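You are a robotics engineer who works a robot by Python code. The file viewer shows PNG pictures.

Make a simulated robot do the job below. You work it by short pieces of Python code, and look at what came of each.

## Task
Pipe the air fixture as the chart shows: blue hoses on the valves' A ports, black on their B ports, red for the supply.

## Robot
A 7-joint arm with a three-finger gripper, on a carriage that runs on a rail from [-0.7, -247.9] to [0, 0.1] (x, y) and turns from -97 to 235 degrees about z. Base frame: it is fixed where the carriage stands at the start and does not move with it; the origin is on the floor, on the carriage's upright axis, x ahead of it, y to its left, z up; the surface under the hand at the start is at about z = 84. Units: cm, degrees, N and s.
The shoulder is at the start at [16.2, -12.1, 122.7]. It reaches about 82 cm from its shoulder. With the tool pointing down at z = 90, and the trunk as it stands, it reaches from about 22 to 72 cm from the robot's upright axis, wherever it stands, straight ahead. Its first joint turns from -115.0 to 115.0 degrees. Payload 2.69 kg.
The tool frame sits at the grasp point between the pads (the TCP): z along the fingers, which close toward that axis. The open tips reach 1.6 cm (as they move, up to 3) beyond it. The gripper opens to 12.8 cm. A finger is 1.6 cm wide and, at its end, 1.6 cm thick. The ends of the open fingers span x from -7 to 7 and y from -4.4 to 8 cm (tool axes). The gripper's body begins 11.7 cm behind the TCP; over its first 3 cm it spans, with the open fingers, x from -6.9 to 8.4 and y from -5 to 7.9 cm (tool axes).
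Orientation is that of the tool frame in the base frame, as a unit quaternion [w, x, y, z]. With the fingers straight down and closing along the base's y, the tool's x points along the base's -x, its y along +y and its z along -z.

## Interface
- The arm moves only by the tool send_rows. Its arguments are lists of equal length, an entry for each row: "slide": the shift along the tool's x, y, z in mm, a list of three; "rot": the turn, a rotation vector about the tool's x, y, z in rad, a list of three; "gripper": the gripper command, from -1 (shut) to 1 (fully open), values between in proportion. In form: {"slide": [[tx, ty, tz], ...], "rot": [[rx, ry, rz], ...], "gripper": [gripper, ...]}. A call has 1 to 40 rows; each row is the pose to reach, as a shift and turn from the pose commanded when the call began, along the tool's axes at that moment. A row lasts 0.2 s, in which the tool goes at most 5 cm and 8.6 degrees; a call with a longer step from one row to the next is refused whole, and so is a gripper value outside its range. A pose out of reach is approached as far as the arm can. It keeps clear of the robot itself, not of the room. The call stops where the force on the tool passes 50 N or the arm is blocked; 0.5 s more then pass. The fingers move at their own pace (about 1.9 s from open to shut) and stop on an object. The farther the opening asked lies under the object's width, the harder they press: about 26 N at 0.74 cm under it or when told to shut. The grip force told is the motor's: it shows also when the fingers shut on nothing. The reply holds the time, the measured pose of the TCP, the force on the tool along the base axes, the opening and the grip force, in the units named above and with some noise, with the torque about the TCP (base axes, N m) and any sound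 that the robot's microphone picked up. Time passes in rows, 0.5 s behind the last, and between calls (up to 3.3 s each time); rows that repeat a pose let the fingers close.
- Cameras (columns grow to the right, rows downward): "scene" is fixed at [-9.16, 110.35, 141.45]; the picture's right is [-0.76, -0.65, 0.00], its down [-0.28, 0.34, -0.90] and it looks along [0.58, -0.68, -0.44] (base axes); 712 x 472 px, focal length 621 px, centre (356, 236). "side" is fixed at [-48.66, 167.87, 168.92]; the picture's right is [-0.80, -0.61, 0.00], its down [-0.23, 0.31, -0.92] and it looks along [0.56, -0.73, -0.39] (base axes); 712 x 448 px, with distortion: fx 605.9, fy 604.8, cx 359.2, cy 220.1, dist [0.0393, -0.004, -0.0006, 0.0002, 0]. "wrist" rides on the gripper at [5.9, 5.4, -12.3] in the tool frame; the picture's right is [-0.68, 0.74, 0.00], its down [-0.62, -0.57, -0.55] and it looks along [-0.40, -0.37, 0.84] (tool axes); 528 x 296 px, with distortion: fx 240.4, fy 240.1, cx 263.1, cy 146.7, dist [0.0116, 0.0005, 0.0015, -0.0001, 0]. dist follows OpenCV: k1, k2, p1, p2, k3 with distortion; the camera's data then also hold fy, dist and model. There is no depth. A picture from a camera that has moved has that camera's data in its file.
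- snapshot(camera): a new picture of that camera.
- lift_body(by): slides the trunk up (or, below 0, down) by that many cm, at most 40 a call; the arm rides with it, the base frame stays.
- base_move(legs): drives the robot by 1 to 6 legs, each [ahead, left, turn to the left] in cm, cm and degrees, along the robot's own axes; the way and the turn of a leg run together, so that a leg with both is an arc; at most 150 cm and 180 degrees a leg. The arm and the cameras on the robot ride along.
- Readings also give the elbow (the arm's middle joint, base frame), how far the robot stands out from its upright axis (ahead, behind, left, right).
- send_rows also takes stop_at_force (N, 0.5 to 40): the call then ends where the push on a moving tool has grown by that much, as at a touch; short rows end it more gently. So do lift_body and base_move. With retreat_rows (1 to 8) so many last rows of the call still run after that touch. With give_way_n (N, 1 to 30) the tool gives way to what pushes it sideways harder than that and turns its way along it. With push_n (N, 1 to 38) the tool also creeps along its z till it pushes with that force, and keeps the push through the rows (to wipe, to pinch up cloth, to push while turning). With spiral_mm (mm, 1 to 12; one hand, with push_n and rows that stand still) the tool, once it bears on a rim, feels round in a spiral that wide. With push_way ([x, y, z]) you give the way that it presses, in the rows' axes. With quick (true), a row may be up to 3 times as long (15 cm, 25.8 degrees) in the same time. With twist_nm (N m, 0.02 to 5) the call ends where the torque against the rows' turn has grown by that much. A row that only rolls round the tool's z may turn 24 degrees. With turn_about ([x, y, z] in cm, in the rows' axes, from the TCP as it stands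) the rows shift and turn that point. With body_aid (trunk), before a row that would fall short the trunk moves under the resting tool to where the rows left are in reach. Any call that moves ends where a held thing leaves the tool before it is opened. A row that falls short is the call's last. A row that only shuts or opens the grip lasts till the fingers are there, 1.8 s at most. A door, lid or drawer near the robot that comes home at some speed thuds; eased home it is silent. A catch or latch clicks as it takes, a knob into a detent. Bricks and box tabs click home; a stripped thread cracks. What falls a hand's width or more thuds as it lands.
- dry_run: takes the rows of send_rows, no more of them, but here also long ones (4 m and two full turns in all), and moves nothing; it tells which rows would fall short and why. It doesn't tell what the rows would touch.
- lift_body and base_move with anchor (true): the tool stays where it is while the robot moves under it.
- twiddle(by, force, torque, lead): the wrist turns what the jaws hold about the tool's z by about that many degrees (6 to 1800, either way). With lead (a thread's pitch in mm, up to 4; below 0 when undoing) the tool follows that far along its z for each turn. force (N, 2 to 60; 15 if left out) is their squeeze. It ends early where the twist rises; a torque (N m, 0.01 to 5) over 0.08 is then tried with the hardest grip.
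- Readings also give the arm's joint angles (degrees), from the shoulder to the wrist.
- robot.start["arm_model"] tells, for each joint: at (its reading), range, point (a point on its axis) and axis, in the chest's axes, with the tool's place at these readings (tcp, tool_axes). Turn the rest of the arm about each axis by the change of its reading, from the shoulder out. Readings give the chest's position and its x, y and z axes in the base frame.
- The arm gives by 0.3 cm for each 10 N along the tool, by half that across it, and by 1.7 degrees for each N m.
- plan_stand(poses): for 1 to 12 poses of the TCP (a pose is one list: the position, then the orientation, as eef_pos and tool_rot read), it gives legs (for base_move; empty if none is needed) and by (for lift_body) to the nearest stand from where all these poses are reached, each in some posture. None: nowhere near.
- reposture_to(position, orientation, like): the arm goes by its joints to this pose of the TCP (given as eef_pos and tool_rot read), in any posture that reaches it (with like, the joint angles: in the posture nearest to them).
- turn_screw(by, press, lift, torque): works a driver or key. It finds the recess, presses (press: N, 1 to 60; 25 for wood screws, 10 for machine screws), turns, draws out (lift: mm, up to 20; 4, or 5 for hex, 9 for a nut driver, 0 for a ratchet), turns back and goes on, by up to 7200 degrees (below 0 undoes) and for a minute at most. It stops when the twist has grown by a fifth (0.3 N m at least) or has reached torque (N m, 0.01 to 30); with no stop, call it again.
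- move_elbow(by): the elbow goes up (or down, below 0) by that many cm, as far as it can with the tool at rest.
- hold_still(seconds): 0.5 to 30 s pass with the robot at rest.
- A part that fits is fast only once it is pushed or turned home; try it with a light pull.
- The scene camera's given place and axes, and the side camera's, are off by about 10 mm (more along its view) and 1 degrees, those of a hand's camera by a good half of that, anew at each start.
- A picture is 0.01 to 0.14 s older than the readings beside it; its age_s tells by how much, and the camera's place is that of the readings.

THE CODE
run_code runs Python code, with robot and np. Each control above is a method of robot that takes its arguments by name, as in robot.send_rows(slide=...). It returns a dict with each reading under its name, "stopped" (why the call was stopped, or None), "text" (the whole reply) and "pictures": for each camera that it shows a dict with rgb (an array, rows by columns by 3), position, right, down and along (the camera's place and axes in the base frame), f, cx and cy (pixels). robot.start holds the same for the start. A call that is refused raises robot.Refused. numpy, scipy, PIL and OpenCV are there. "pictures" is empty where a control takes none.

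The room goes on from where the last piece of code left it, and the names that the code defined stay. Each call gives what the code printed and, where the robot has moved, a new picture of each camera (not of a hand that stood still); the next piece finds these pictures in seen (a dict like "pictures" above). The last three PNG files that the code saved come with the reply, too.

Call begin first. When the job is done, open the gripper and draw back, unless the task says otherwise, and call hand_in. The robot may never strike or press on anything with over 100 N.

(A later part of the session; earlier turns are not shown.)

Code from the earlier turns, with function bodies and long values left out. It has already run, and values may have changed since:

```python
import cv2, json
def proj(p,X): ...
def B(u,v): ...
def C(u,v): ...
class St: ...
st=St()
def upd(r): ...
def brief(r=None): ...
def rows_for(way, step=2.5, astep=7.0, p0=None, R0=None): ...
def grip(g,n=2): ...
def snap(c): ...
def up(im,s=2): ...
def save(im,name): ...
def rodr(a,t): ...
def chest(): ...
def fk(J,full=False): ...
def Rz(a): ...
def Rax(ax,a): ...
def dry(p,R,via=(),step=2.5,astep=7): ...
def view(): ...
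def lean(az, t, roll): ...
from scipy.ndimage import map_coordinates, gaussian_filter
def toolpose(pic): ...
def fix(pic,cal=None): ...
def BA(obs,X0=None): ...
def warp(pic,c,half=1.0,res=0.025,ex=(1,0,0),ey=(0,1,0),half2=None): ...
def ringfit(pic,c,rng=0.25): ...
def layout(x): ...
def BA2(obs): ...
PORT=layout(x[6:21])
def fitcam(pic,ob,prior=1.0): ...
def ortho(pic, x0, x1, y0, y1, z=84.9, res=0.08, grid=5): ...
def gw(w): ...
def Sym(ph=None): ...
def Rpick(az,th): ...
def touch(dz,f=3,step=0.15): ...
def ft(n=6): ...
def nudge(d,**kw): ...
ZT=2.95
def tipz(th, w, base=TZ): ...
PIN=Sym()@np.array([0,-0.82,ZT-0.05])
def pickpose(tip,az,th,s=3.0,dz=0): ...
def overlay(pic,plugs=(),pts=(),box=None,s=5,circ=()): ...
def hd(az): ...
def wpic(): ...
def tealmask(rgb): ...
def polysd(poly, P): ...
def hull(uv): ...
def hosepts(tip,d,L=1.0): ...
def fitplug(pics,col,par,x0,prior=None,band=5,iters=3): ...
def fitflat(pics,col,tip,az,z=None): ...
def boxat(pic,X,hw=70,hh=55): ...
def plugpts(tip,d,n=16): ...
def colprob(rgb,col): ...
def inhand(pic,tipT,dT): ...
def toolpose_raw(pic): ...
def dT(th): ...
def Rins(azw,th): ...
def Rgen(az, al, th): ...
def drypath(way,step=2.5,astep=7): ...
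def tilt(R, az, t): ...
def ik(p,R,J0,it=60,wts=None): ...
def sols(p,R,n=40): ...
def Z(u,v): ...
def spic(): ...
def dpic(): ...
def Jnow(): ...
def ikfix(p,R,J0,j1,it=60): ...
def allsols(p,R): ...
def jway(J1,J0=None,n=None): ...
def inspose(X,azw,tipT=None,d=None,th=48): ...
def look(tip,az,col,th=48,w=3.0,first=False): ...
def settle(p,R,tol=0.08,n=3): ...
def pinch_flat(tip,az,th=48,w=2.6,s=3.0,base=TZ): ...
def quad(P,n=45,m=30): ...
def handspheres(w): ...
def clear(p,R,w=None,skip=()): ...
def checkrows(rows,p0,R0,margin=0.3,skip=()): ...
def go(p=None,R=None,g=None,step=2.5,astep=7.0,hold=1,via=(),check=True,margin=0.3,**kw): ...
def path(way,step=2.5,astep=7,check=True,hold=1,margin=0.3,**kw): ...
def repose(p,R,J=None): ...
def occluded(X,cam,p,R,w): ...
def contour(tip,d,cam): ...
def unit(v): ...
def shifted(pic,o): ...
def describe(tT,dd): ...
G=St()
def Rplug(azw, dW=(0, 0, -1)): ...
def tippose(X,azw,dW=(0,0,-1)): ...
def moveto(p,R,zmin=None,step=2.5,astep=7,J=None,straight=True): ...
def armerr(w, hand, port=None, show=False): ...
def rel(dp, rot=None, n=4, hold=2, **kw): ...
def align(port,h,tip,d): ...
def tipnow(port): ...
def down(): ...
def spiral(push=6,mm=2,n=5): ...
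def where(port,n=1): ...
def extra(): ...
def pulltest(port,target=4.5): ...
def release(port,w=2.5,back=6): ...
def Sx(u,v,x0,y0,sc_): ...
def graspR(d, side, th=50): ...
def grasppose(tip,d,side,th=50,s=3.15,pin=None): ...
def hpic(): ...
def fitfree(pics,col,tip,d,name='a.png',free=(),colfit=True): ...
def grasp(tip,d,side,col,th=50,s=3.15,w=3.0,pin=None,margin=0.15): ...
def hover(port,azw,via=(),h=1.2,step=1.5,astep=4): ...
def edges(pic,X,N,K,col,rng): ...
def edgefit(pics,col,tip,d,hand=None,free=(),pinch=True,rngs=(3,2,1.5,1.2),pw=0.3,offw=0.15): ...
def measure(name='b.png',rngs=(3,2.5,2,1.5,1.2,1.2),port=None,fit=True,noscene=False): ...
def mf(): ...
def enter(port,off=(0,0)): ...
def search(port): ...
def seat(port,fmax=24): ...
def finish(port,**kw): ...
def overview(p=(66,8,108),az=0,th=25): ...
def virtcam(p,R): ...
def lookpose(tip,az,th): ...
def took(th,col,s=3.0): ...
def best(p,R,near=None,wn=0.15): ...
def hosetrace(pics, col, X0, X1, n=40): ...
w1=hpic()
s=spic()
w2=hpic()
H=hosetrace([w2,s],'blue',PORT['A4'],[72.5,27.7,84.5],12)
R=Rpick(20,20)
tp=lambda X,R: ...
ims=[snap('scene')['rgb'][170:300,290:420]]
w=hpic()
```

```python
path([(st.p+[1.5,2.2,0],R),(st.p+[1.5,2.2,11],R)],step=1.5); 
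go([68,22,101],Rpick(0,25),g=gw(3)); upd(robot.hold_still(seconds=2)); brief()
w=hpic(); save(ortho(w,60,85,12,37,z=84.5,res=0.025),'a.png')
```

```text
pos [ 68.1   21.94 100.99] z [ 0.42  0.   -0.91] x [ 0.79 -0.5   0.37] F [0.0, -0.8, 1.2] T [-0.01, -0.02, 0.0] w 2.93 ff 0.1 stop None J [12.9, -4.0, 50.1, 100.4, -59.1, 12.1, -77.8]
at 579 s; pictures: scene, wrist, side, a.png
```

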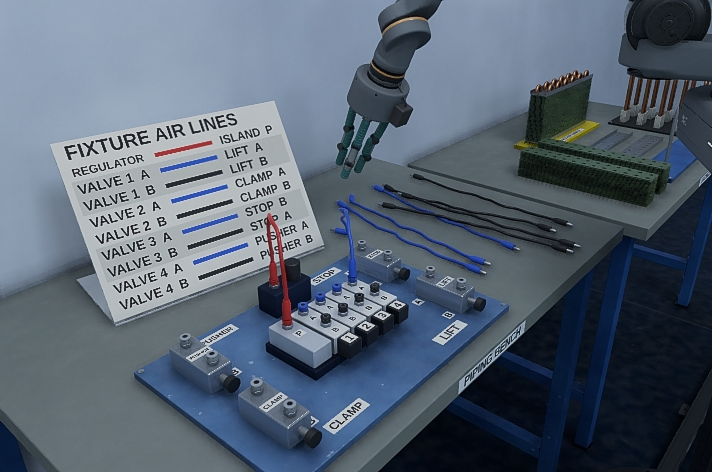

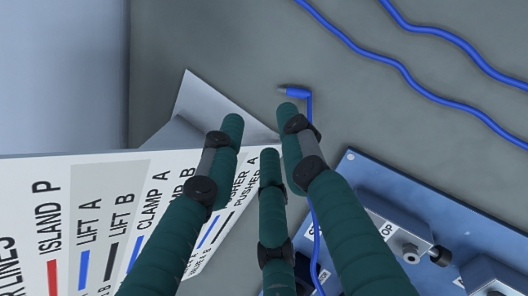

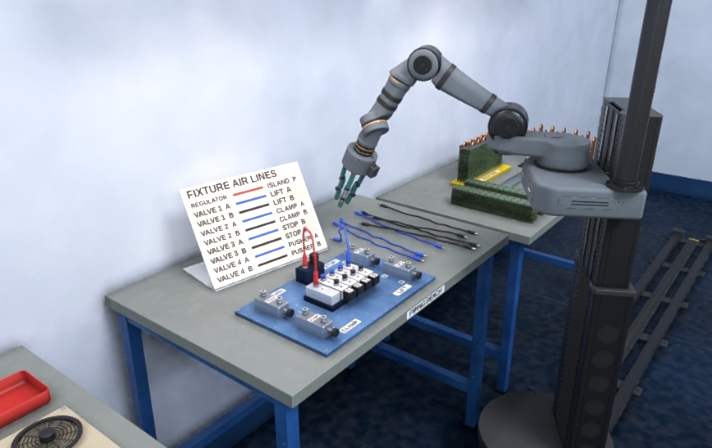

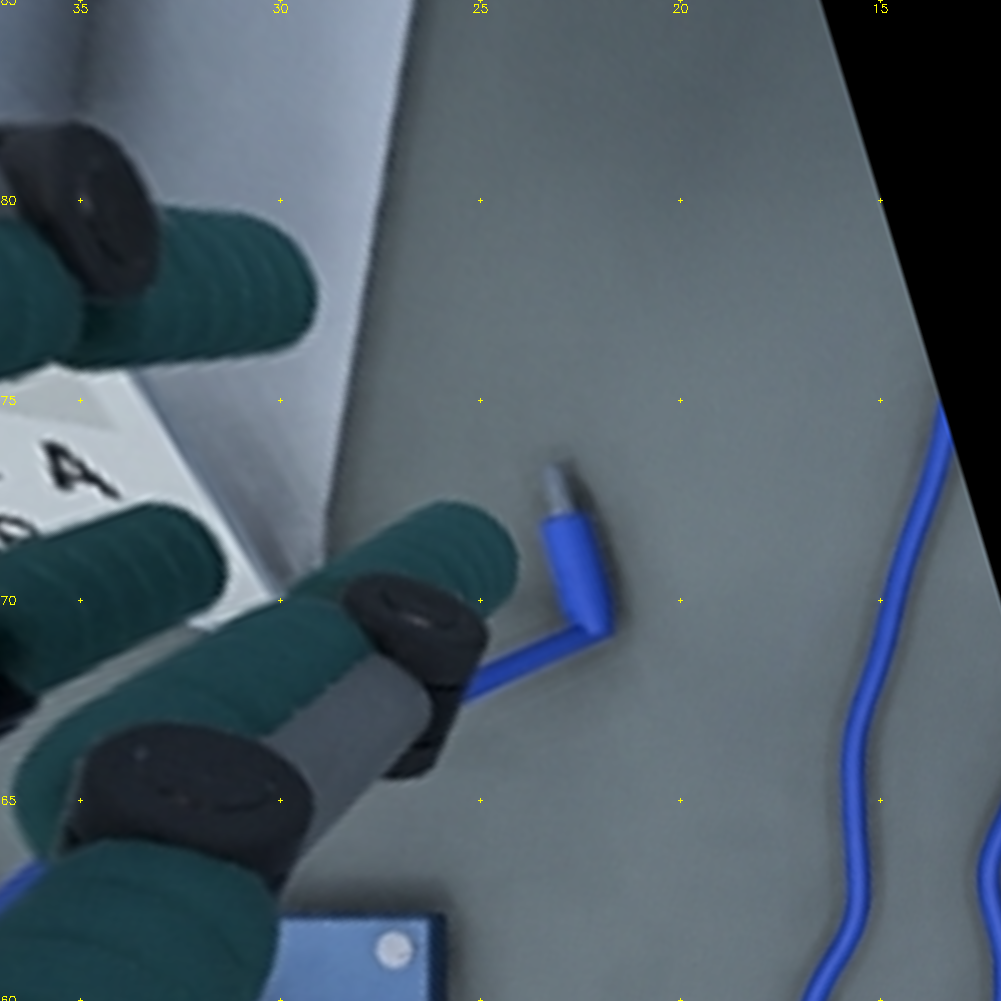

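```python
def hosepts(tip,d,L=1.0):  # the hose may leave at any angle, so leave it out of the silhouette
    return plugpts(tip,d,8)[1]
tip,az,e=fitflat([w],'blue',np.array([73.4,23.2,84.5]),15);print(tip,az,e)
print(st.r['chest position'])
for th in (36,40,44):
    print(th,clear(*pickpose(tip,az,th),2.6)[:3])
    for azw in (205,215,225,235):
        p,R=inspose(PORT['UA']-[0,0,1.55],azw,th=th,tipT=PIN+3.1*dT(th)); print('  ',azw,clear(p,R,1.7)[:4],best(p,R))
```

```text
[73.36 23.16 84.5 ] 13.17856323450765 0.2561691856083231
[0.03, -0.1, 129.08]
36 [(0.1, 'table'), (3.8, 'chart'), (4.69, 'plate')]
   205 [(0.37, 'UA'), (0.52, 'cylU'), (1.24, 'UB'), (4.22, 'rodU')] [-15.   -22.79 101.    24.67 -86.85  40.39 122.17]
   215 [(0.37, 'UA'), (0.52, 'cylU'), (1.95, 'UB'), (2.99, 'P')] [-30.     1.66  88.66  55.5   59.18 -28.39   2.46]
   225 [(0.37, 'UA'), (0.52, 'cylU'), (1.69, 'P'), (2.7, 'UB')] [-15.   -13.18  86.65  61.15  35.44 -27.32  18.61]
   235 [(0.37, 'UA'), (0.52, 'cylU'), (1.32, 'P'), (3.35, 'UB')] [-15.    -7.43  85.87  63.41   2.59 -26.99  39.53]
40 [(0.06, 'table'), (3.8, 'chart'), (4.38, 'plate')]
   205 [(0.48, 'UA'), (0.66, 'cylU'), (1.37, 'UB'), (4.4, 'rodU')] [-30.    -2.09  94.86  34.33 -84.74  33.33 122.19]
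   215 [(0.48, 'UA'), (0.66, 'cylU'), (2.05, 'UB'), (3.71, 'P')] [  0.   -37.03  96.62  30.13 -80.22  29.6  115.71]
   225 [(0.48, 'UA'), (0.66, 'cylU'), (2.45, 'P'), (2.79, 'UB')] [-30.     7.37  85.05  59.39  28.49 -17.85  16.52]
   235 [(0.48, 'UA'), (0.66, 'cylU'), (2.14, 'P'), (3.42, 'UB')] [-15.    -7.48  84.62  60.58  -1.44 -17.64  38.82]
44 [(0.02, 'table'), (3.8, 'chart'), (4.07, 'plate')]
   205 [(0.59, 'UA'), (0.8, 'cylU'), (1.54, 'UB'), (4.6, 'rodU')] [-30.    -1.1   96.83  25.22 -65.84  35.82 100.63]
   215 [(0.59, 'UA'), (0.8, 'cylU'), (2.19, 'UB'), (4.26, 'P')] [-15.   -16.9   88.99  43.88 -83.12  22.94 120.57]
   225 [(0.59, 'UA'), (0.8, 'cylU'), (2.9, 'UB'), (3.2, 'P')] [-30.     7.62  84.69  54.89  49.14  -8.95  -8.89]
   235 [(0.59, 'UA'), (0.8, 'cylU'), (2.95, 'P'), (3.47, 'UB')] [-15.    -7.56  84.21  56.14 -10.53  -7.49  42.85]
at 579 s; pictures: none, as the robot has not moved
```

```python
tip,az=look(tip,az,'blue',th=38)
if pinch_flat(tip,az,th=38,s=3.05):
    G.d=dT(38);G.tip=Sym()@np.array([0,-0.82,2.75])+3.05*G.d;G.col='blue'
    go(st.p+[-2,1,5],step=1); brief(); measure()
```

```text
plug [73.39 23.01 84.5 ] 14.7 0.25
STOPPED stopped in row 9: the force on the tool changed by as much as was asked; the commanded pose now lies on the row's line, as far along as the tool got
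touch at [69.24 21.99 87.43] expected [69.34 21.95] 87.36
pos [69.32 21.86 87.23] z [ 0.6   0.16 -0.79] x [ 0.79 -0.31  0.54] F [0.7, -0.2, 1.9] T [-0.04, 0.01, 0.01] w 1.61 ff 26.3 stop None J [-56.6, 88.5, 90.4, 48.6, -108.7, -12.5, -47.7]
pos [67.43 22.98 92.23] z [ 0.59  0.16 -0.79] x [ 0.79 -0.31  0.53] F [0.2, -0.4, -0.1] T [0.03, 0.02, 0.05] w 1.61 ff 26.1 stop None J [-64.2, 94.8, 80.4, 58.8, -108.8, -11.4, -47.2]
th 23.4 yaw 0.8 tip(sym) [0.04 1.88 3.63]  s 2.95  cross z 2.46 x 0.00 | scene off [-0.06  0.01] | arm err [0. 0. 0.] [] | d [0.93 0.27 0.25] | tip [70.96 24.01 90.45]
at 592 s; pictures: scene, wrist, side, a.png, b.png
```

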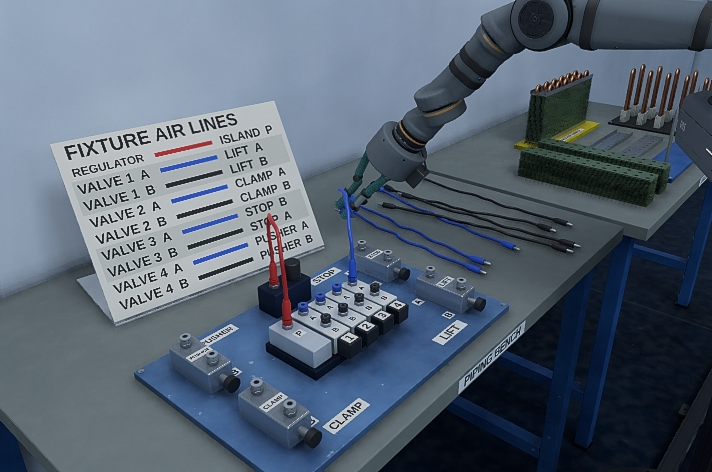

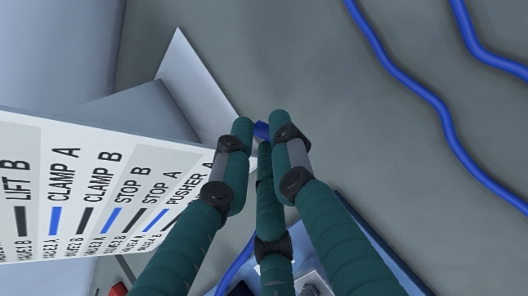

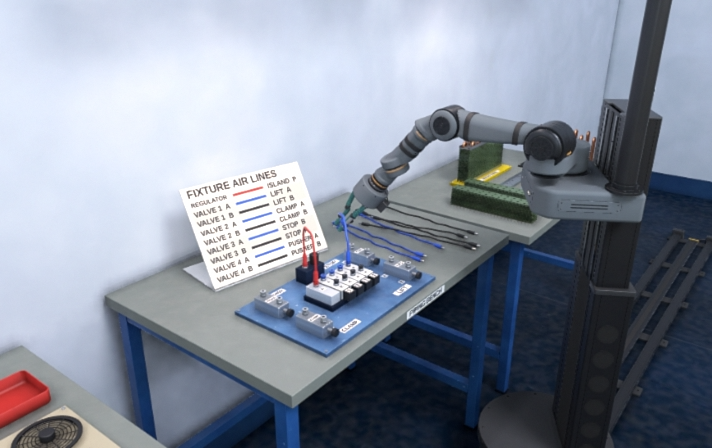

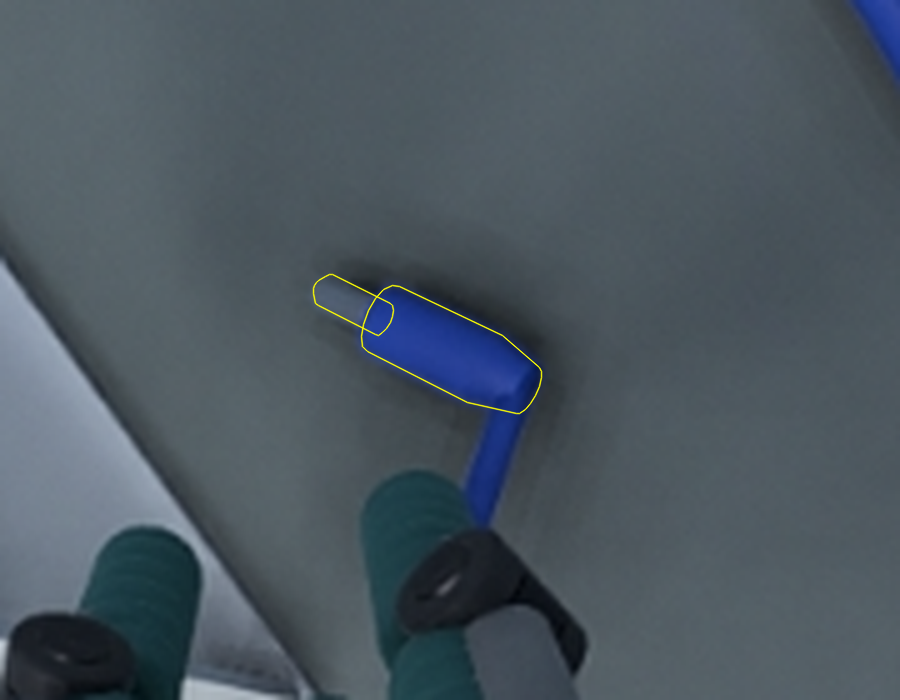

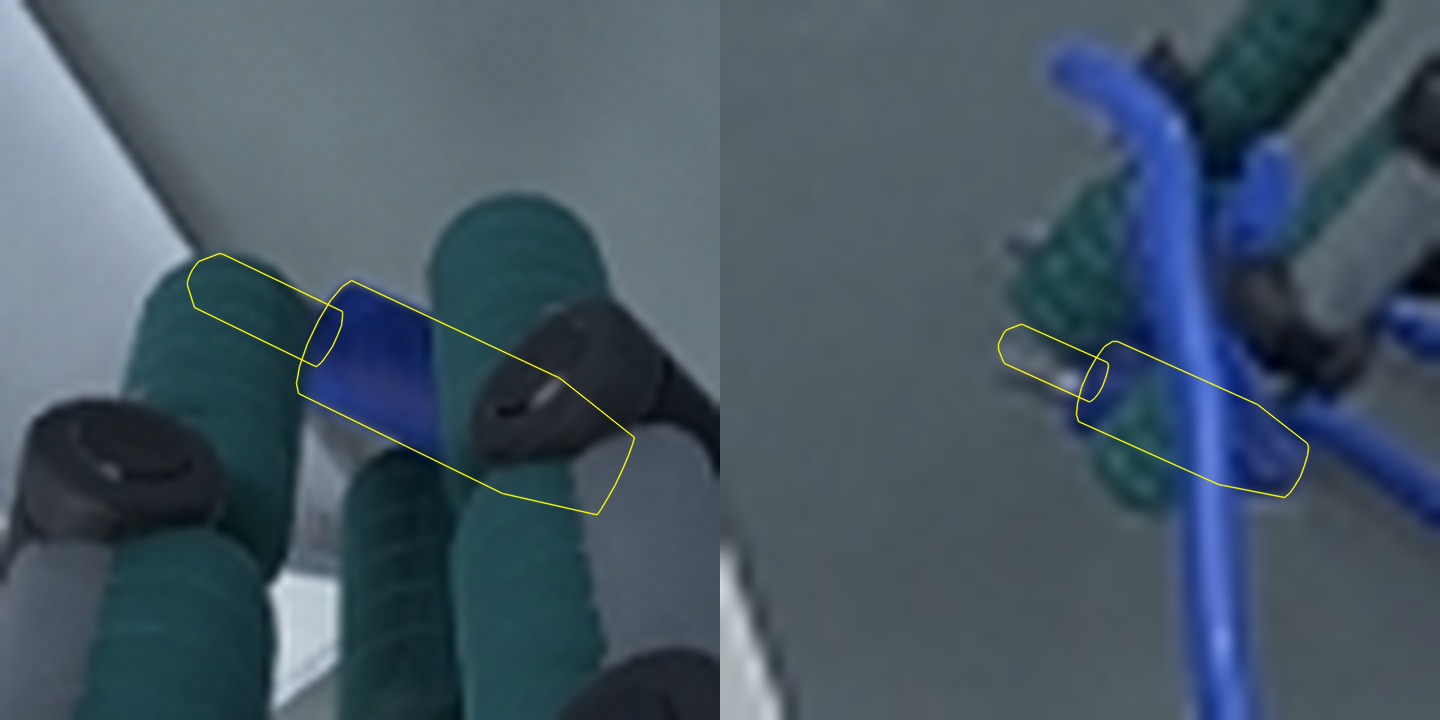

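```python
save(np.hstack([ortho(w1,35,88,-8,30,z=84.3,res=0.055),ortho(spic(),35,88,-8,30,z=84.3,res=0.055)]),'a.png')
for az_ in (-70,-80,-90,-100):
    c=PORT['A4']+34.5*hd(az_); c[2]=84.5
    p,R=pickpose(c+3*hd(az_),az_,55); print(az_,c,clear(p,R,2.6)[:4],best(p,R))
```

```text
-70 [61.14 11.12 84.5 ] [(-0.09, 'table'), (0.53, 'SA'), (1.21, 'cylS'), (3.52, 'plate')] [  0.    -4.31  94.48  60.66 -82.78  75.94 -18.09]
-80 [55.33  9.57 84.5 ] [(-0.09, 'table'), (1.72, 'cylS'), (1.96, 'SA'), (2.97, 'SB')] [  0.    -5.14  92.34  67.83 -76.14  76.96 -11.34]
-90 [49.34  9.04 84.5 ] [(-0.09, 'table'), (2.17, 'cylS'), (2.3, 'SB'), (3.61, 'plate')] [  0.    -6.42  90.8   73.58 -67.87  76.91  -5.35]
-100 [43.35  9.57 84.5 ] [(-0.09, 'table'), (2.34, 'cylS'), (2.68, 'SB'), (3.49, 'rodS')] [  0.    -8.15  89.72  78.1  -58.22  76.04  -0.22]
at 592 s; pictures: a.png
```

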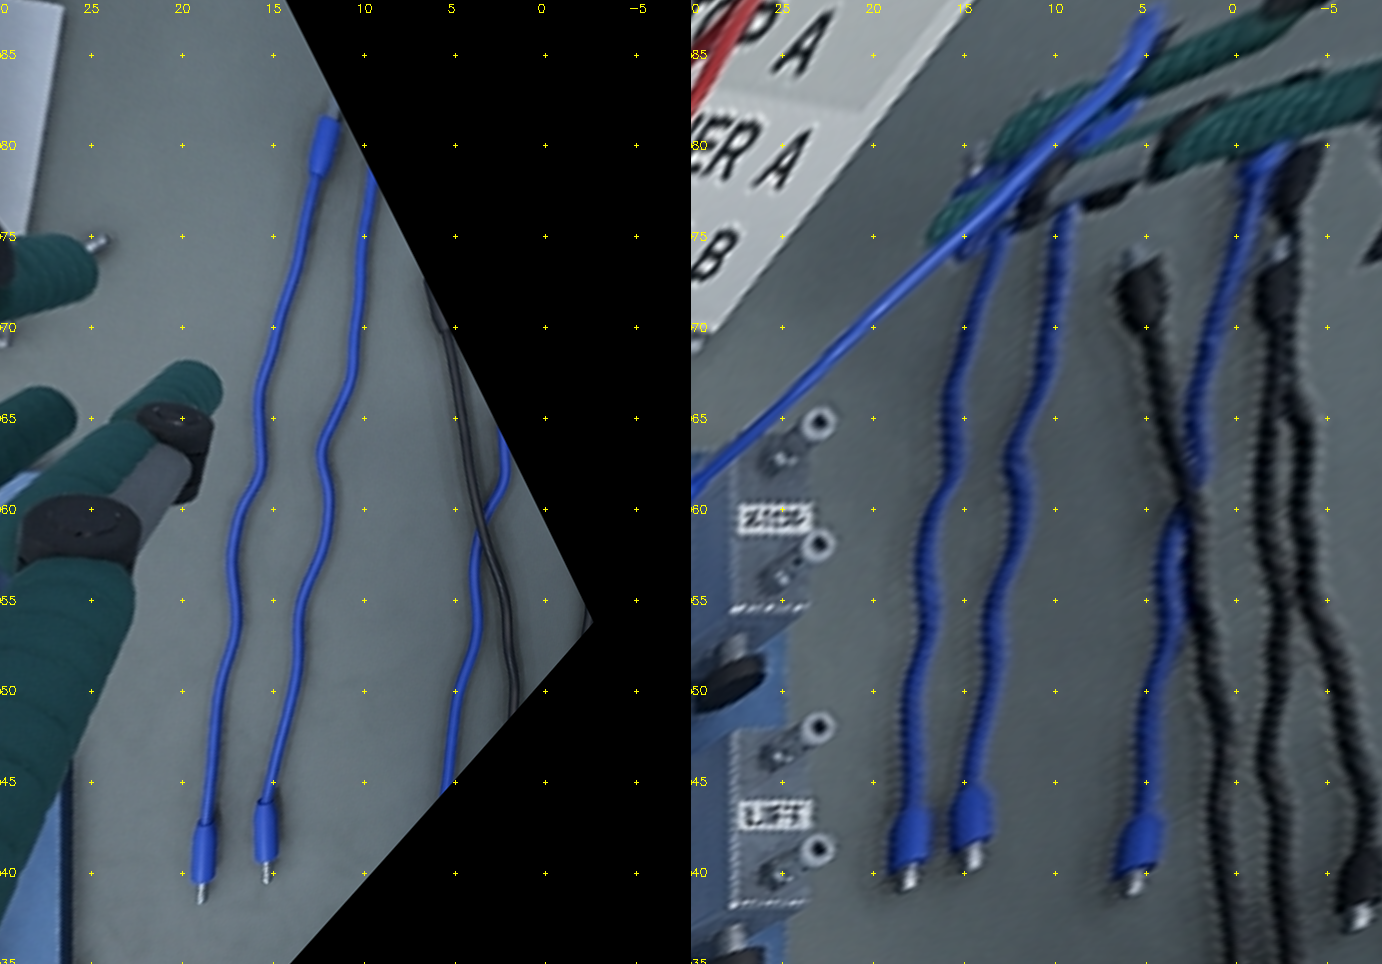

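```python
th=56; az=-8
c=np.array([69.5,21.3,84.5]); p,R=pickpose(c+3*hd(az),az,th); print(clear(p,R,2.4)[:4],best(p,R),Jnow())
go(st.p+[-2,-3,2],step=1.5)
moveto(p+[-1,0,5],R,step=1.5,astep=4); brief()
go(p+[0,0,1.5],R,step=1)
r=go(np.r_[p[:2],tipz(th,1.65)-0.2],R,step=0.12,hold=0,stop_at_force=3,check=False); brief(); print(tipz(th,1.65))
w1=hpic()
save(overlay(w1,[inhand(w1,G.tip,G.d)],box=(215,85,305,175),s=7),'a.png')
```

```text
[(-0.06, 'table'), (1.85, 'cylS'), (2.44, 'plate'), (2.65, 'SB')] [ -30.     45.91   88.22   90.78   40.38  -64.57 -132.92] [ -64.2   94.8   80.4   58.8 -108.8  -11.4  -47.2]
pos [66.57 21.3  91.55] z [ 0.82 -0.12 -0.56] x [ 0.41 -0.56  0.72] F [-0.4, 0.8, 0.1] T [0.03, 0.01, -0.02] w 1.61 ff 25.9 stop None J [-93.8, 113.8, 108.4, 11.3, -74.9, 18.9, -74.7]
STOPPED stopped in row 13: the force on the tool changed by as much as was asked; the commanded pose now lies on the row's line, as far along as the tool got
pos [67.61 21.66 87.41] z [ 0.82 -0.12 -0.56] x [ 0.41 -0.56  0.72] F [0.0, -0.4, 1.4] T [0.0, 0.02, 0.01] w 1.61 ff 25.7 stop stopped in row 13: the force on the tool changed by as much as was asked; the commanded pose now lies on the row's line, as far along as the tool got J [-82.1, 103.3, 115.1, 7.1, -82.5, 16.9, -66.4]
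86.88644215098373
at 603 s; pictures: scene, wrist, side, a.png
```

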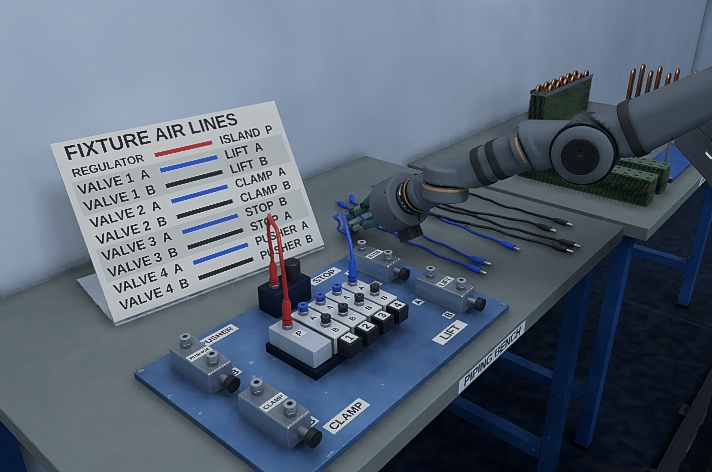

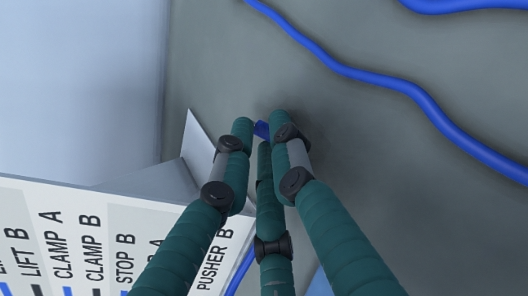

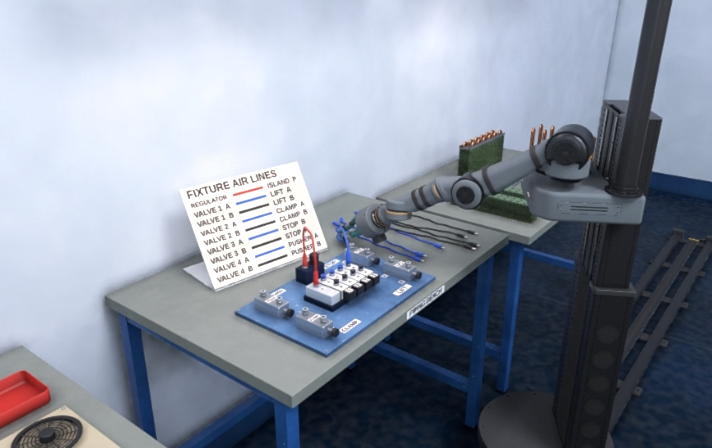

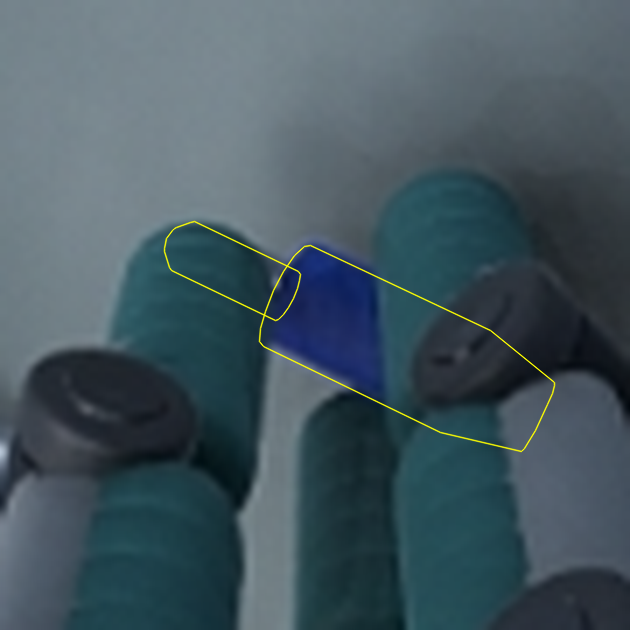

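```python
grip(gw(2.1),3); w1=hpic()
r=go(np.r_[st.p[:2],tipz(th,2.1)-0.4],R,step=0.12,hold=0,stop_at_force=3,check=False); brief(); print(tipz(th,2.1))
w2=hpic()
X=pickpose(np.zeros(3),az,th,3.0)[0]
tipn=np.r_[st.p[:2]-X[:2],84.5]
save(np.hstack([overlay(q,[(tipn,hd(az))],box=(215,85,305,175),s=7) for q in (w1,w2)]),'a.png')
```

```text
STOPPED stopped in row 5: the force on the tool changed by as much as was asked; the commanded pose now lies on the row's line, as far along as the tool got
pos [67.44 21.55 87.02] z [ 0.82 -0.12 -0.56] x [ 0.41 -0.56  0.72] F [-0.7, -0.1, 0.8] T [0.01, -0.02, 0.01] w 2.1 ff 0.1 stop stopped in row 5: the force on the tool changed by as much as was asked; the commanded pose now lies on the row's line, as far along as the tool got J [-81.8, 103.0, 115.5, 6.8, -82.7, 16.9, -66.3]
86.97970887789616
at 605 s; pictures: scene, wrist, side, a.png
```

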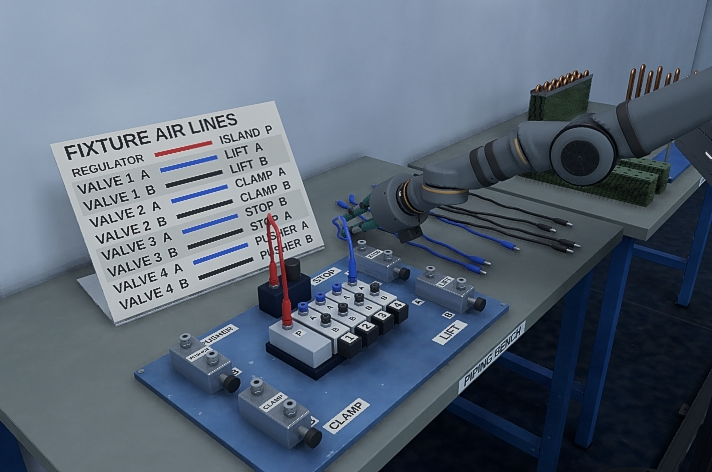

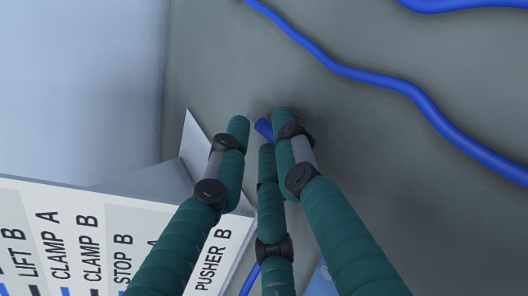

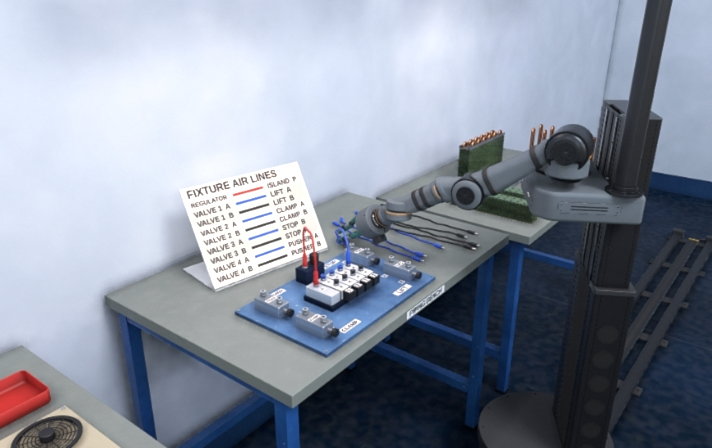

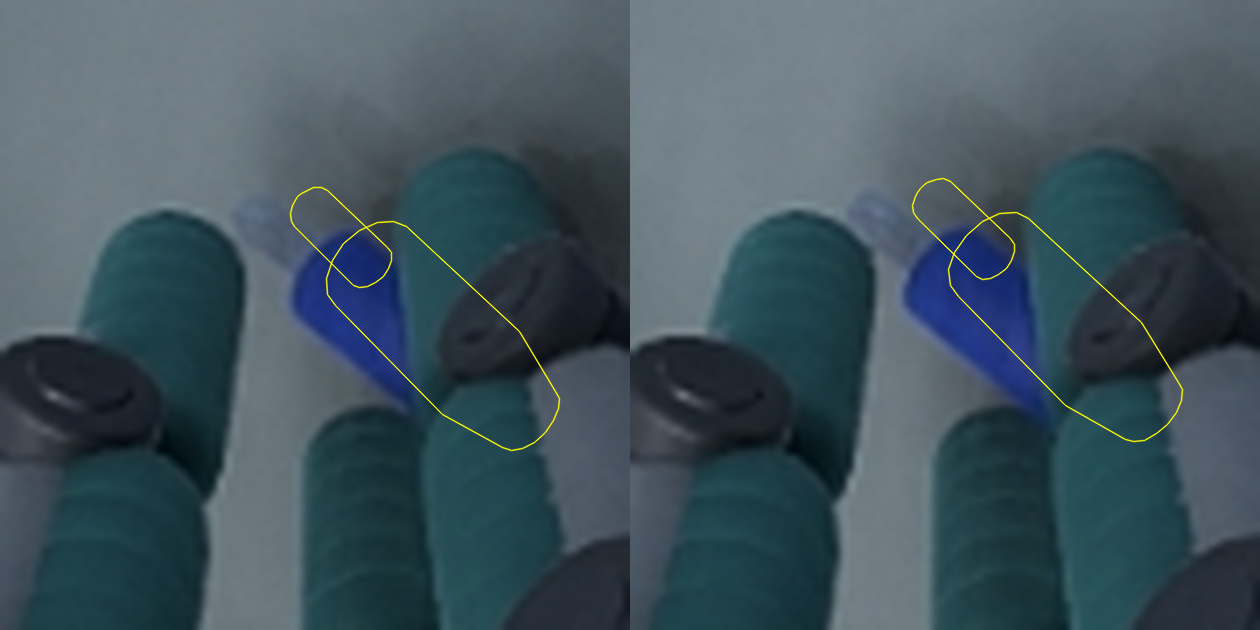

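```python
nudge([0,0,-0.12]); grip(-1,3); brief()
G.d=dT(44);G.tip=Sym()@np.array([0,-0.82,2.8])+3.05*G.d
go(st.p+[-3,0,8],step=1); brief(); measure()
```

```text
pos [67.64 21.59 86.91] z [ 0.82 -0.11 -0.56] x [ 0.41 -0.56  0.71] F [0.1, -0.1, -0.1] T [0.0, -0.01, -0.01] w 1.61 ff 26.0 stop None J [-81.7, 103.1, 115.6, 6.8, -82.5, 16.0, -66.0]
STOPPED stopped in row 9: the arm was blocked (arm near the robot's body); the commanded pose is now the measured one
pos [65.18 21.73 93.4 ] z [ 0.82 -0.11 -0.56] x [ 0.41 -0.56  0.71] F [-0.6, 0.2, -1.3] T [-0.03, 0.0, -0.01] w 1.61 ff 26.0 stop stopped in row 9: the arm was blocked (arm near the robot's body); the commanded pose is now the measured one J [-103.4, 121.5, 102.7, 18.0, -78.2, 19.9, -70.6]
th 38.8 yaw -0.7 tip(sym) [-0.02  1.56  4.74]  s 3.05  cross z 2.83 x 0.02 | scene off [-0.26  0.38] | arm err [0. 0. 0.] [] | d [ 0.94 -0.14  0.3 ] | tip [69.96 20.99 92.14]
at 610 s; pictures: scene, wrist, side, b.png
```

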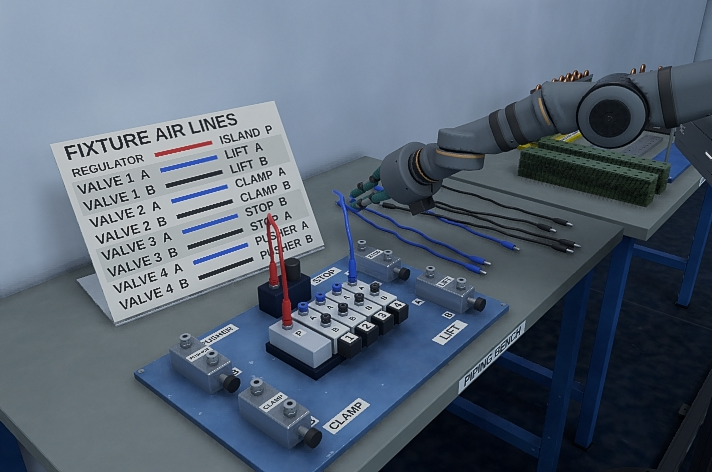

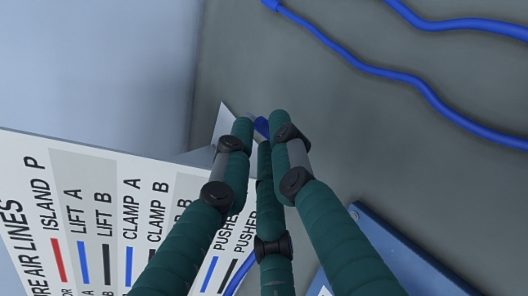

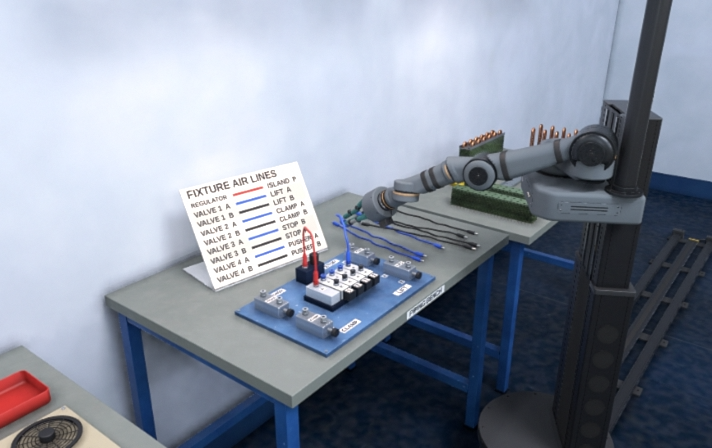

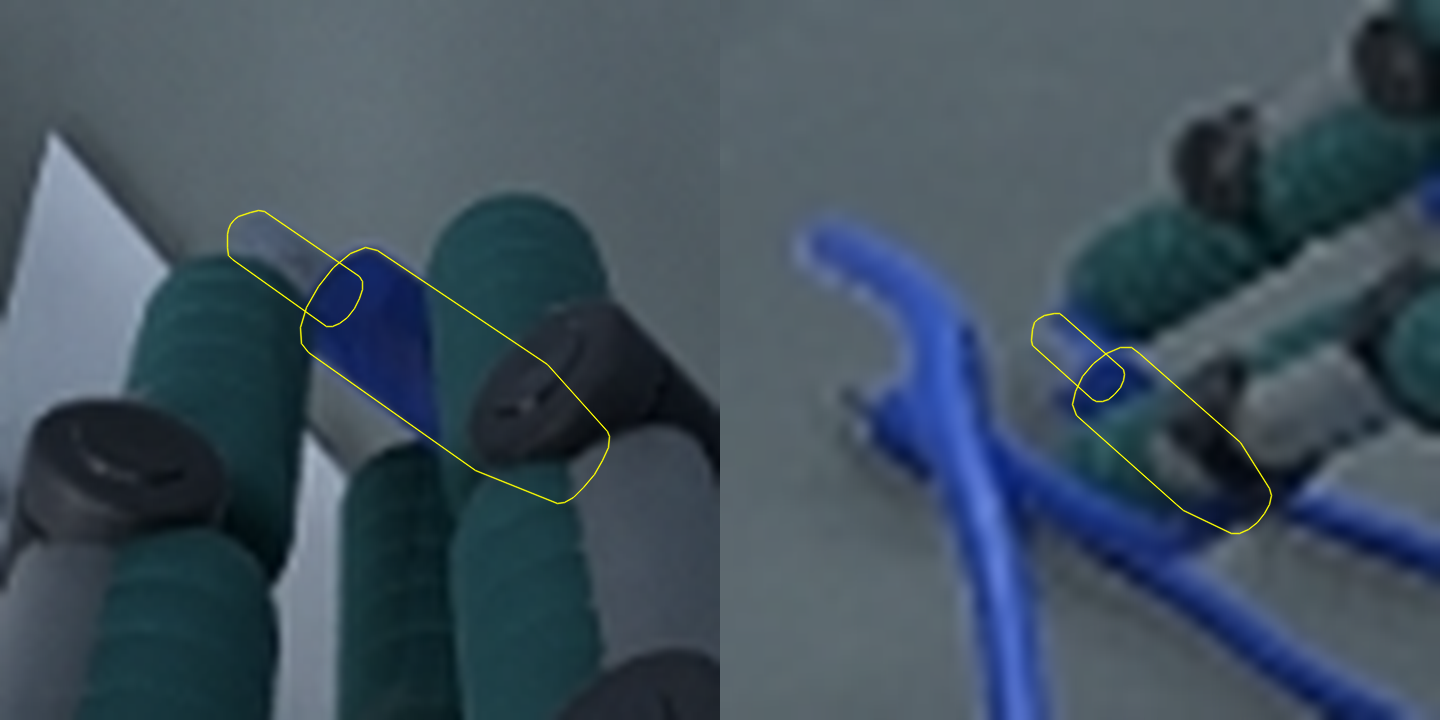

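```python
for k in range(3):
    r=upd(robot.move_elbow(by=15)); brief(); print(r['elbow'],r['chest position'],extra())
```

```text
pos [65.16 21.69 93.42] z [ 0.82 -0.11 -0.56] x [ 0.41 -0.57  0.71] F [0.3, 0.2, -1.2] T [0.01, -0.01, 0.0] w 1.61 ff 25.9 stop None J [-103.3, 121.4, 100.2, 23.1, -86.6, 19.1, -61.5]
[21.42, 20.04, 119.04] [0.01, -0.08, 127.7] ['out of reach, approached as far as the arm can: row 1', 'stops so far: 1']
pos [65.17 21.69 93.42] z [ 0.82 -0.11 -0.56] x [ 0.41 -0.57  0.71] F [0.8, 0.1, 0.3] T [-0.01, -0.05, -0.02] w 1.61 ff 26.0 stop None J [-103.3, 121.4, 100.2, 23.1, -86.6, 19.1, -61.5]
[21.42, 20.04, 119.04] [0.01, -0.08, 127.7] ['out of reach, approached as far as the arm can: row 1', 'stops so far: 1']
pos [65.17 21.69 93.41] z [ 0.82 -0.11 -0.56] x [ 0.41 -0.57  0.71] F [0.3, -0.1, 0.4] T [0.0, 0.02, -0.01] w 1.61 ff 25.9 stop None J [-95.0, 114.4, 88.3, 49.6, -133.6, 22.6, -15.0]
[24.27, 21.66, 124.05] [-0.04, -0.12, 126.82] ['out of reach, approached as far as the arm can: row 1', 'stops so far: 1']
at 615 s; pictures: scene, wrist, side
```

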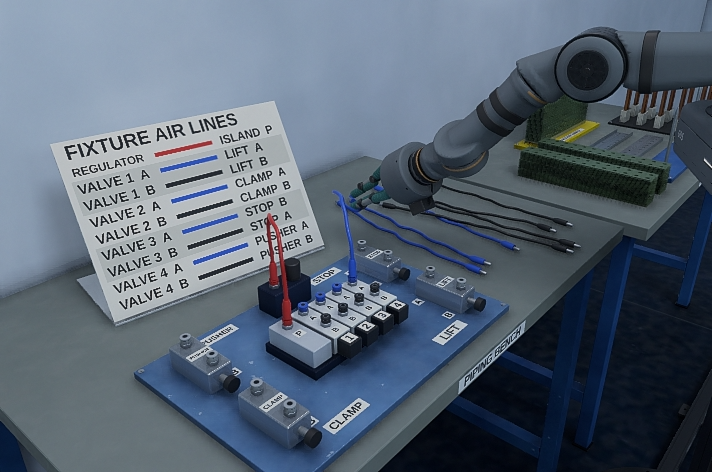

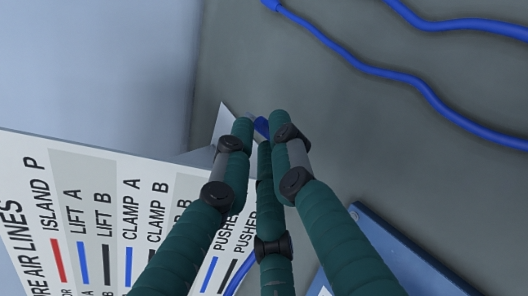

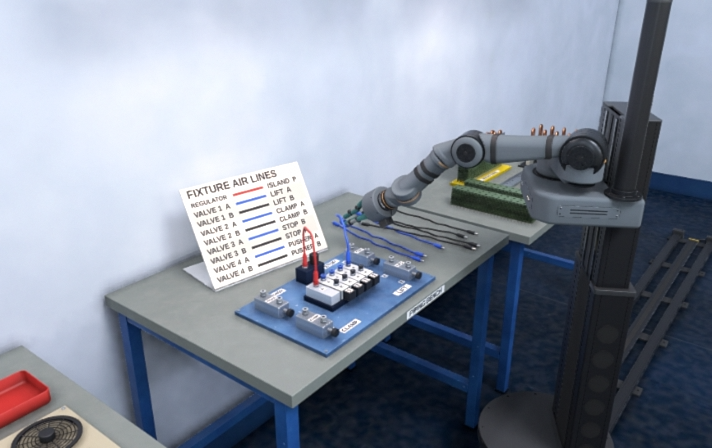

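```python
def tether(way,port):
    return max(np.linalg.norm(p+R@(G.tip-4.45*G.d)-PORT[port]-[0,0,3]) for p,R in way)
print(drypath([([62,26,104],st.R)]))
pt,Rt=tippose([56,30,104],205)
J=best(pt,Rt,wn=0);print(J)
way=jway(J); print(np.array([np.r_[p,R@G.d] for p,R in way])[::2],tether(way,'A4'),drypath(way))
print(min(clear(p,R)[0] for p,R in way))
```

```text
every row is in reach
[-60.    88.51  37.02 129.93 -16.7  -45.89  48.99]
[[ 63.51  21.93  92.09   0.95  -0.27   0.17]
 [ 59.85  23.5   90.84   0.87  -0.49  -0.1 ]
 [ 56.47  26.06  91.49   0.7   -0.6   -0.38]
 [ 54.07  28.83  93.84   0.48  -0.61  -0.63]
 [ 52.91  30.94  97.44   0.26  -0.51  -0.82]
 [ 52.85  31.6  101.71   0.09  -0.32  -0.94]
 [ 53.33  30.3  106.09   0.01  -0.11  -0.99]] 26.180045643048615 every row is in reach
(1.43, 'cylS')
at 615 s; pictures: scene, wrist, side
```

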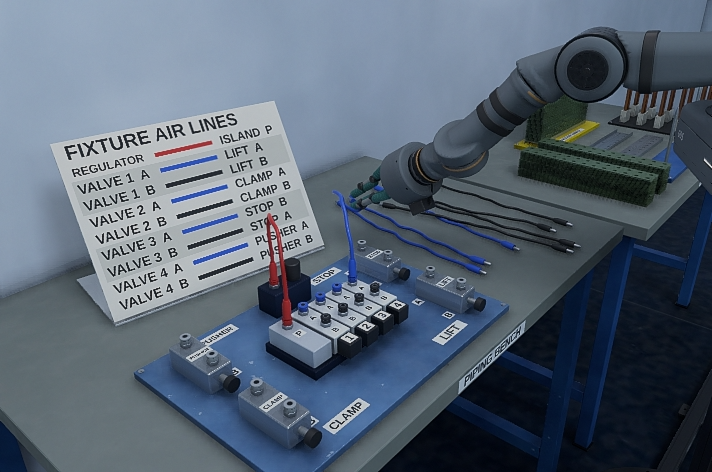

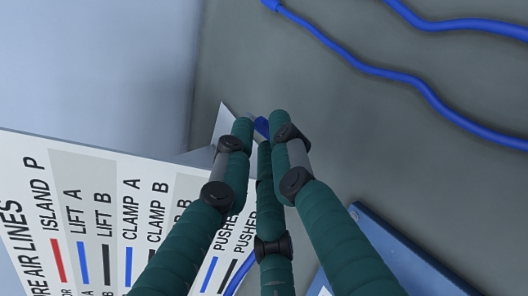

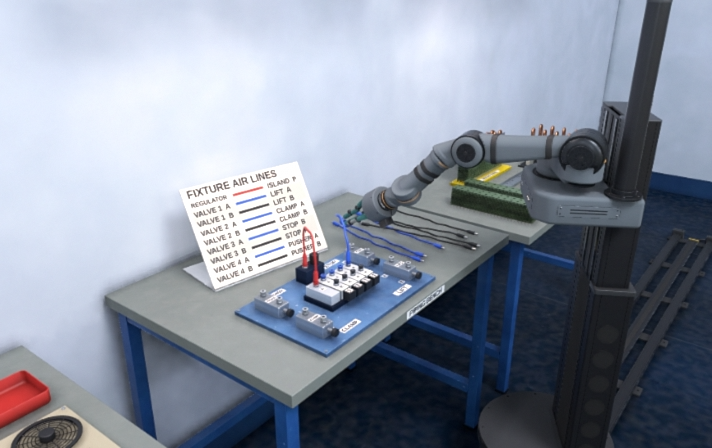

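```python
go([64,24,103],step=1.5); brief()
pt,Rt=tippose([60,29,102],205)
S=allsols(pt,Rt); J=min(S,key=lambda J:abs(J[0]+10)+abs(J[4])/3);print(J)
way=jway(J); print(np.array([np.r_[p,R@G.d] for p,R in way])[::2],tether(way,'A4')); cl=min(clear(p,R)[0] for p,R in way); print(cl)
if tether(way,'A4')<30 and cl[0]>3: repose(pt,Rt,J); brief(); measure()
```

```text
pos [ 64.    24.14 102.99] z [ 0.82 -0.11 -0.56] x [ 0.41 -0.57  0.71] F [0.4, -0.7, 0.2] T [0.02, 0.0, -0.01] w 1.61 ff 25.7 stop None J [-96.6, 112.6, 70.1, 66.4, -124.8, 24.0, -22.5]
[-30.    55.85  38.99 139.44  -5.27 -58.14  45.31]
[[ 61.95  24.97 100.17   0.95  -0.26   0.15]
 [ 57.72  27.55  96.47   0.88  -0.45  -0.16]
 [ 54.33  30.74  95.34   0.7   -0.55  -0.45]
 [ 52.62  33.56  96.34   0.47  -0.54  -0.7 ]
 [ 52.82  34.96  98.72   0.25  -0.43  -0.87]
 [ 54.46  34.11 101.72   0.08  -0.26  -0.96]
 [ 56.61  30.59 104.74   0.    -0.08  -1.  ]] 22.517722966033002
(1.99, 'SB')
at 617 s; pictures: scene, wrist, side
```

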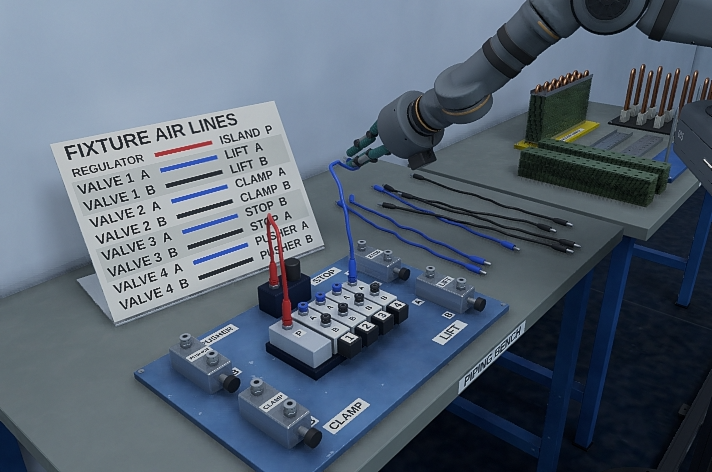

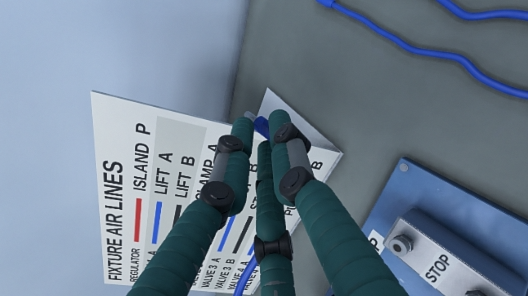

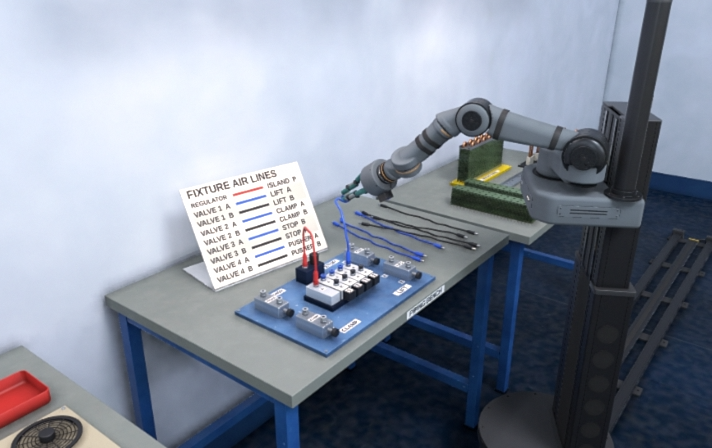

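```python
go([66,25,109],step=1.5); brief()
pt,Rt=tippose([62,29,107],205)
S=allsols(pt,Rt); J=min(S,key=lambda J:abs(J[0]+10)+abs(J[4])/3);print(J)
way=jway(J); print(np.array([p for p,R in way])[::2],tether(way,'A4')); cl=min(clear(p,R)[0] for p,R in way); print(cl)
if tether(way,'A4')<31 and cl[0]>3: repose(pt,Rt,J); brief(); measure()
```

```text
pos [ 65.95  24.84 108.95] z [ 0.82 -0.11 -0.56] x [ 0.41 -0.57  0.71] F [0.2, 0.0, 0.4] T [0.0, -0.02, 0.0] w 1.61 ff 26.0 stop None J [-85.5, 102.3, 60.0, 73.1, -116.7, 21.7, -30.4]
[-15.    34.69  26.71 142.02  -4.9  -46.96  45.55]
[[ 64.33  26.22 106.64]
 [ 61.09  29.38 103.74]
 [ 58.58  32.42 103.03]
 [ 57.34  34.48 104.08]
 [ 57.45  34.74 106.21]
 [ 58.45  32.61 108.74]
 [ 59.53  27.85 111.19]] 25.82921835887626
(9.08, 'SA')
Traceback (most recent call last):
  File "code85", line 6, in <module>
    if tether(way,'A4')<31 and cl[0]>3: repose(pt,Rt,J); brief(); measure()
                                        ~~~~~~^^^^^^^^^
  File "code36", line 57, in repose
    r=upd(robot.reposture_to(position=list(map(float,p)),orientation=list(map(float,R2q(R))),like=list(map(float,J))))
          ~~~~~~~~~~~~~~~~~~^^^^^^^^^^^^^^^^^^^^^^^^^^^^^^^^^^^^^^^^^^^^^^^^^^^^^^^^^^^^^^^^^^^^^^^^^^^^^^^^^^^^^^^^^
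Refused: it found no way there; nothing moved
at 619 s; pictures: scene, wrist, side
```

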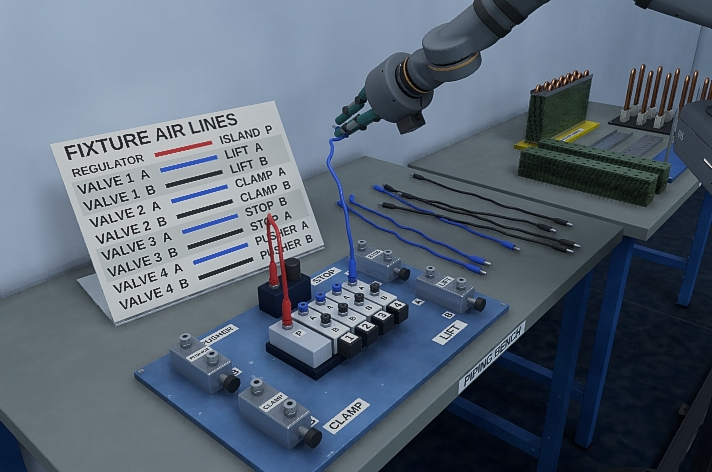

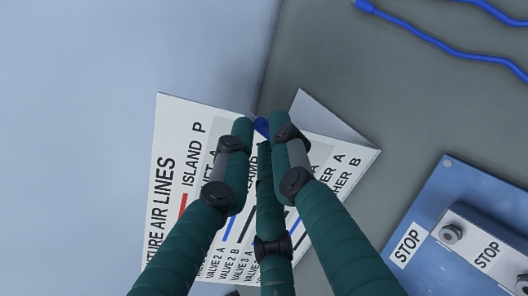

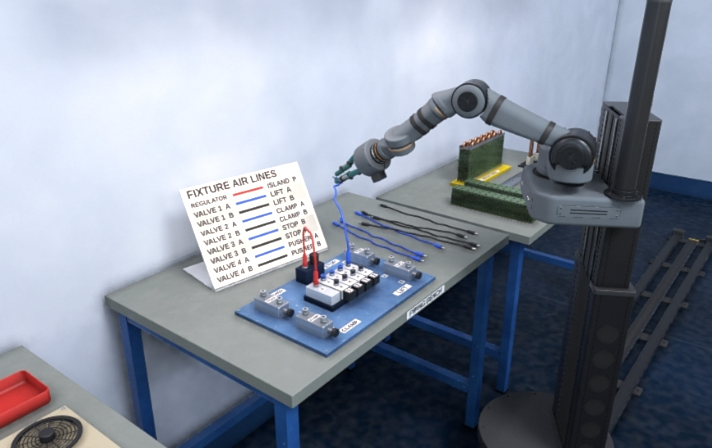

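```python
n=len(way); way2=[(p+[0,0,4*np.sin(np.pi*(k+1)/n)],R) for k,(p,R) in enumerate(way)]; way2[-1]=(pt,Rt)
print(tether(way2,'A4'),drypath(way2))
path(way2,step=1.5,astep=5); brief(); measure()
```

```text
25.82868560691886 every row is in reach
pos [ 59.56  27.8  111.19] z [ 0.71  0.33 -0.62] x [-0.7   0.21 -0.69] F [1.6, 0.3, 0.3] T [0.01, -0.02, 0.01] w 1.61 ff 26.1 stop None J [-33.2, 60.6, 29.9, 133.1, -18.9, -42.2, 50.5]
th 42.6 yaw 0.6 tip(sym) [0.03 1.49 4.83]  s 3.13  cross z 2.71 x -0.01 | scene off [ 0.15 -0.13] | arm err [0. 0. 0.] [] | d [ 0.07  0.01 -1.  ] | tip [ 62.19  28.97 107.01]
at 627 s; pictures: scene, wrist, side, b.png
```

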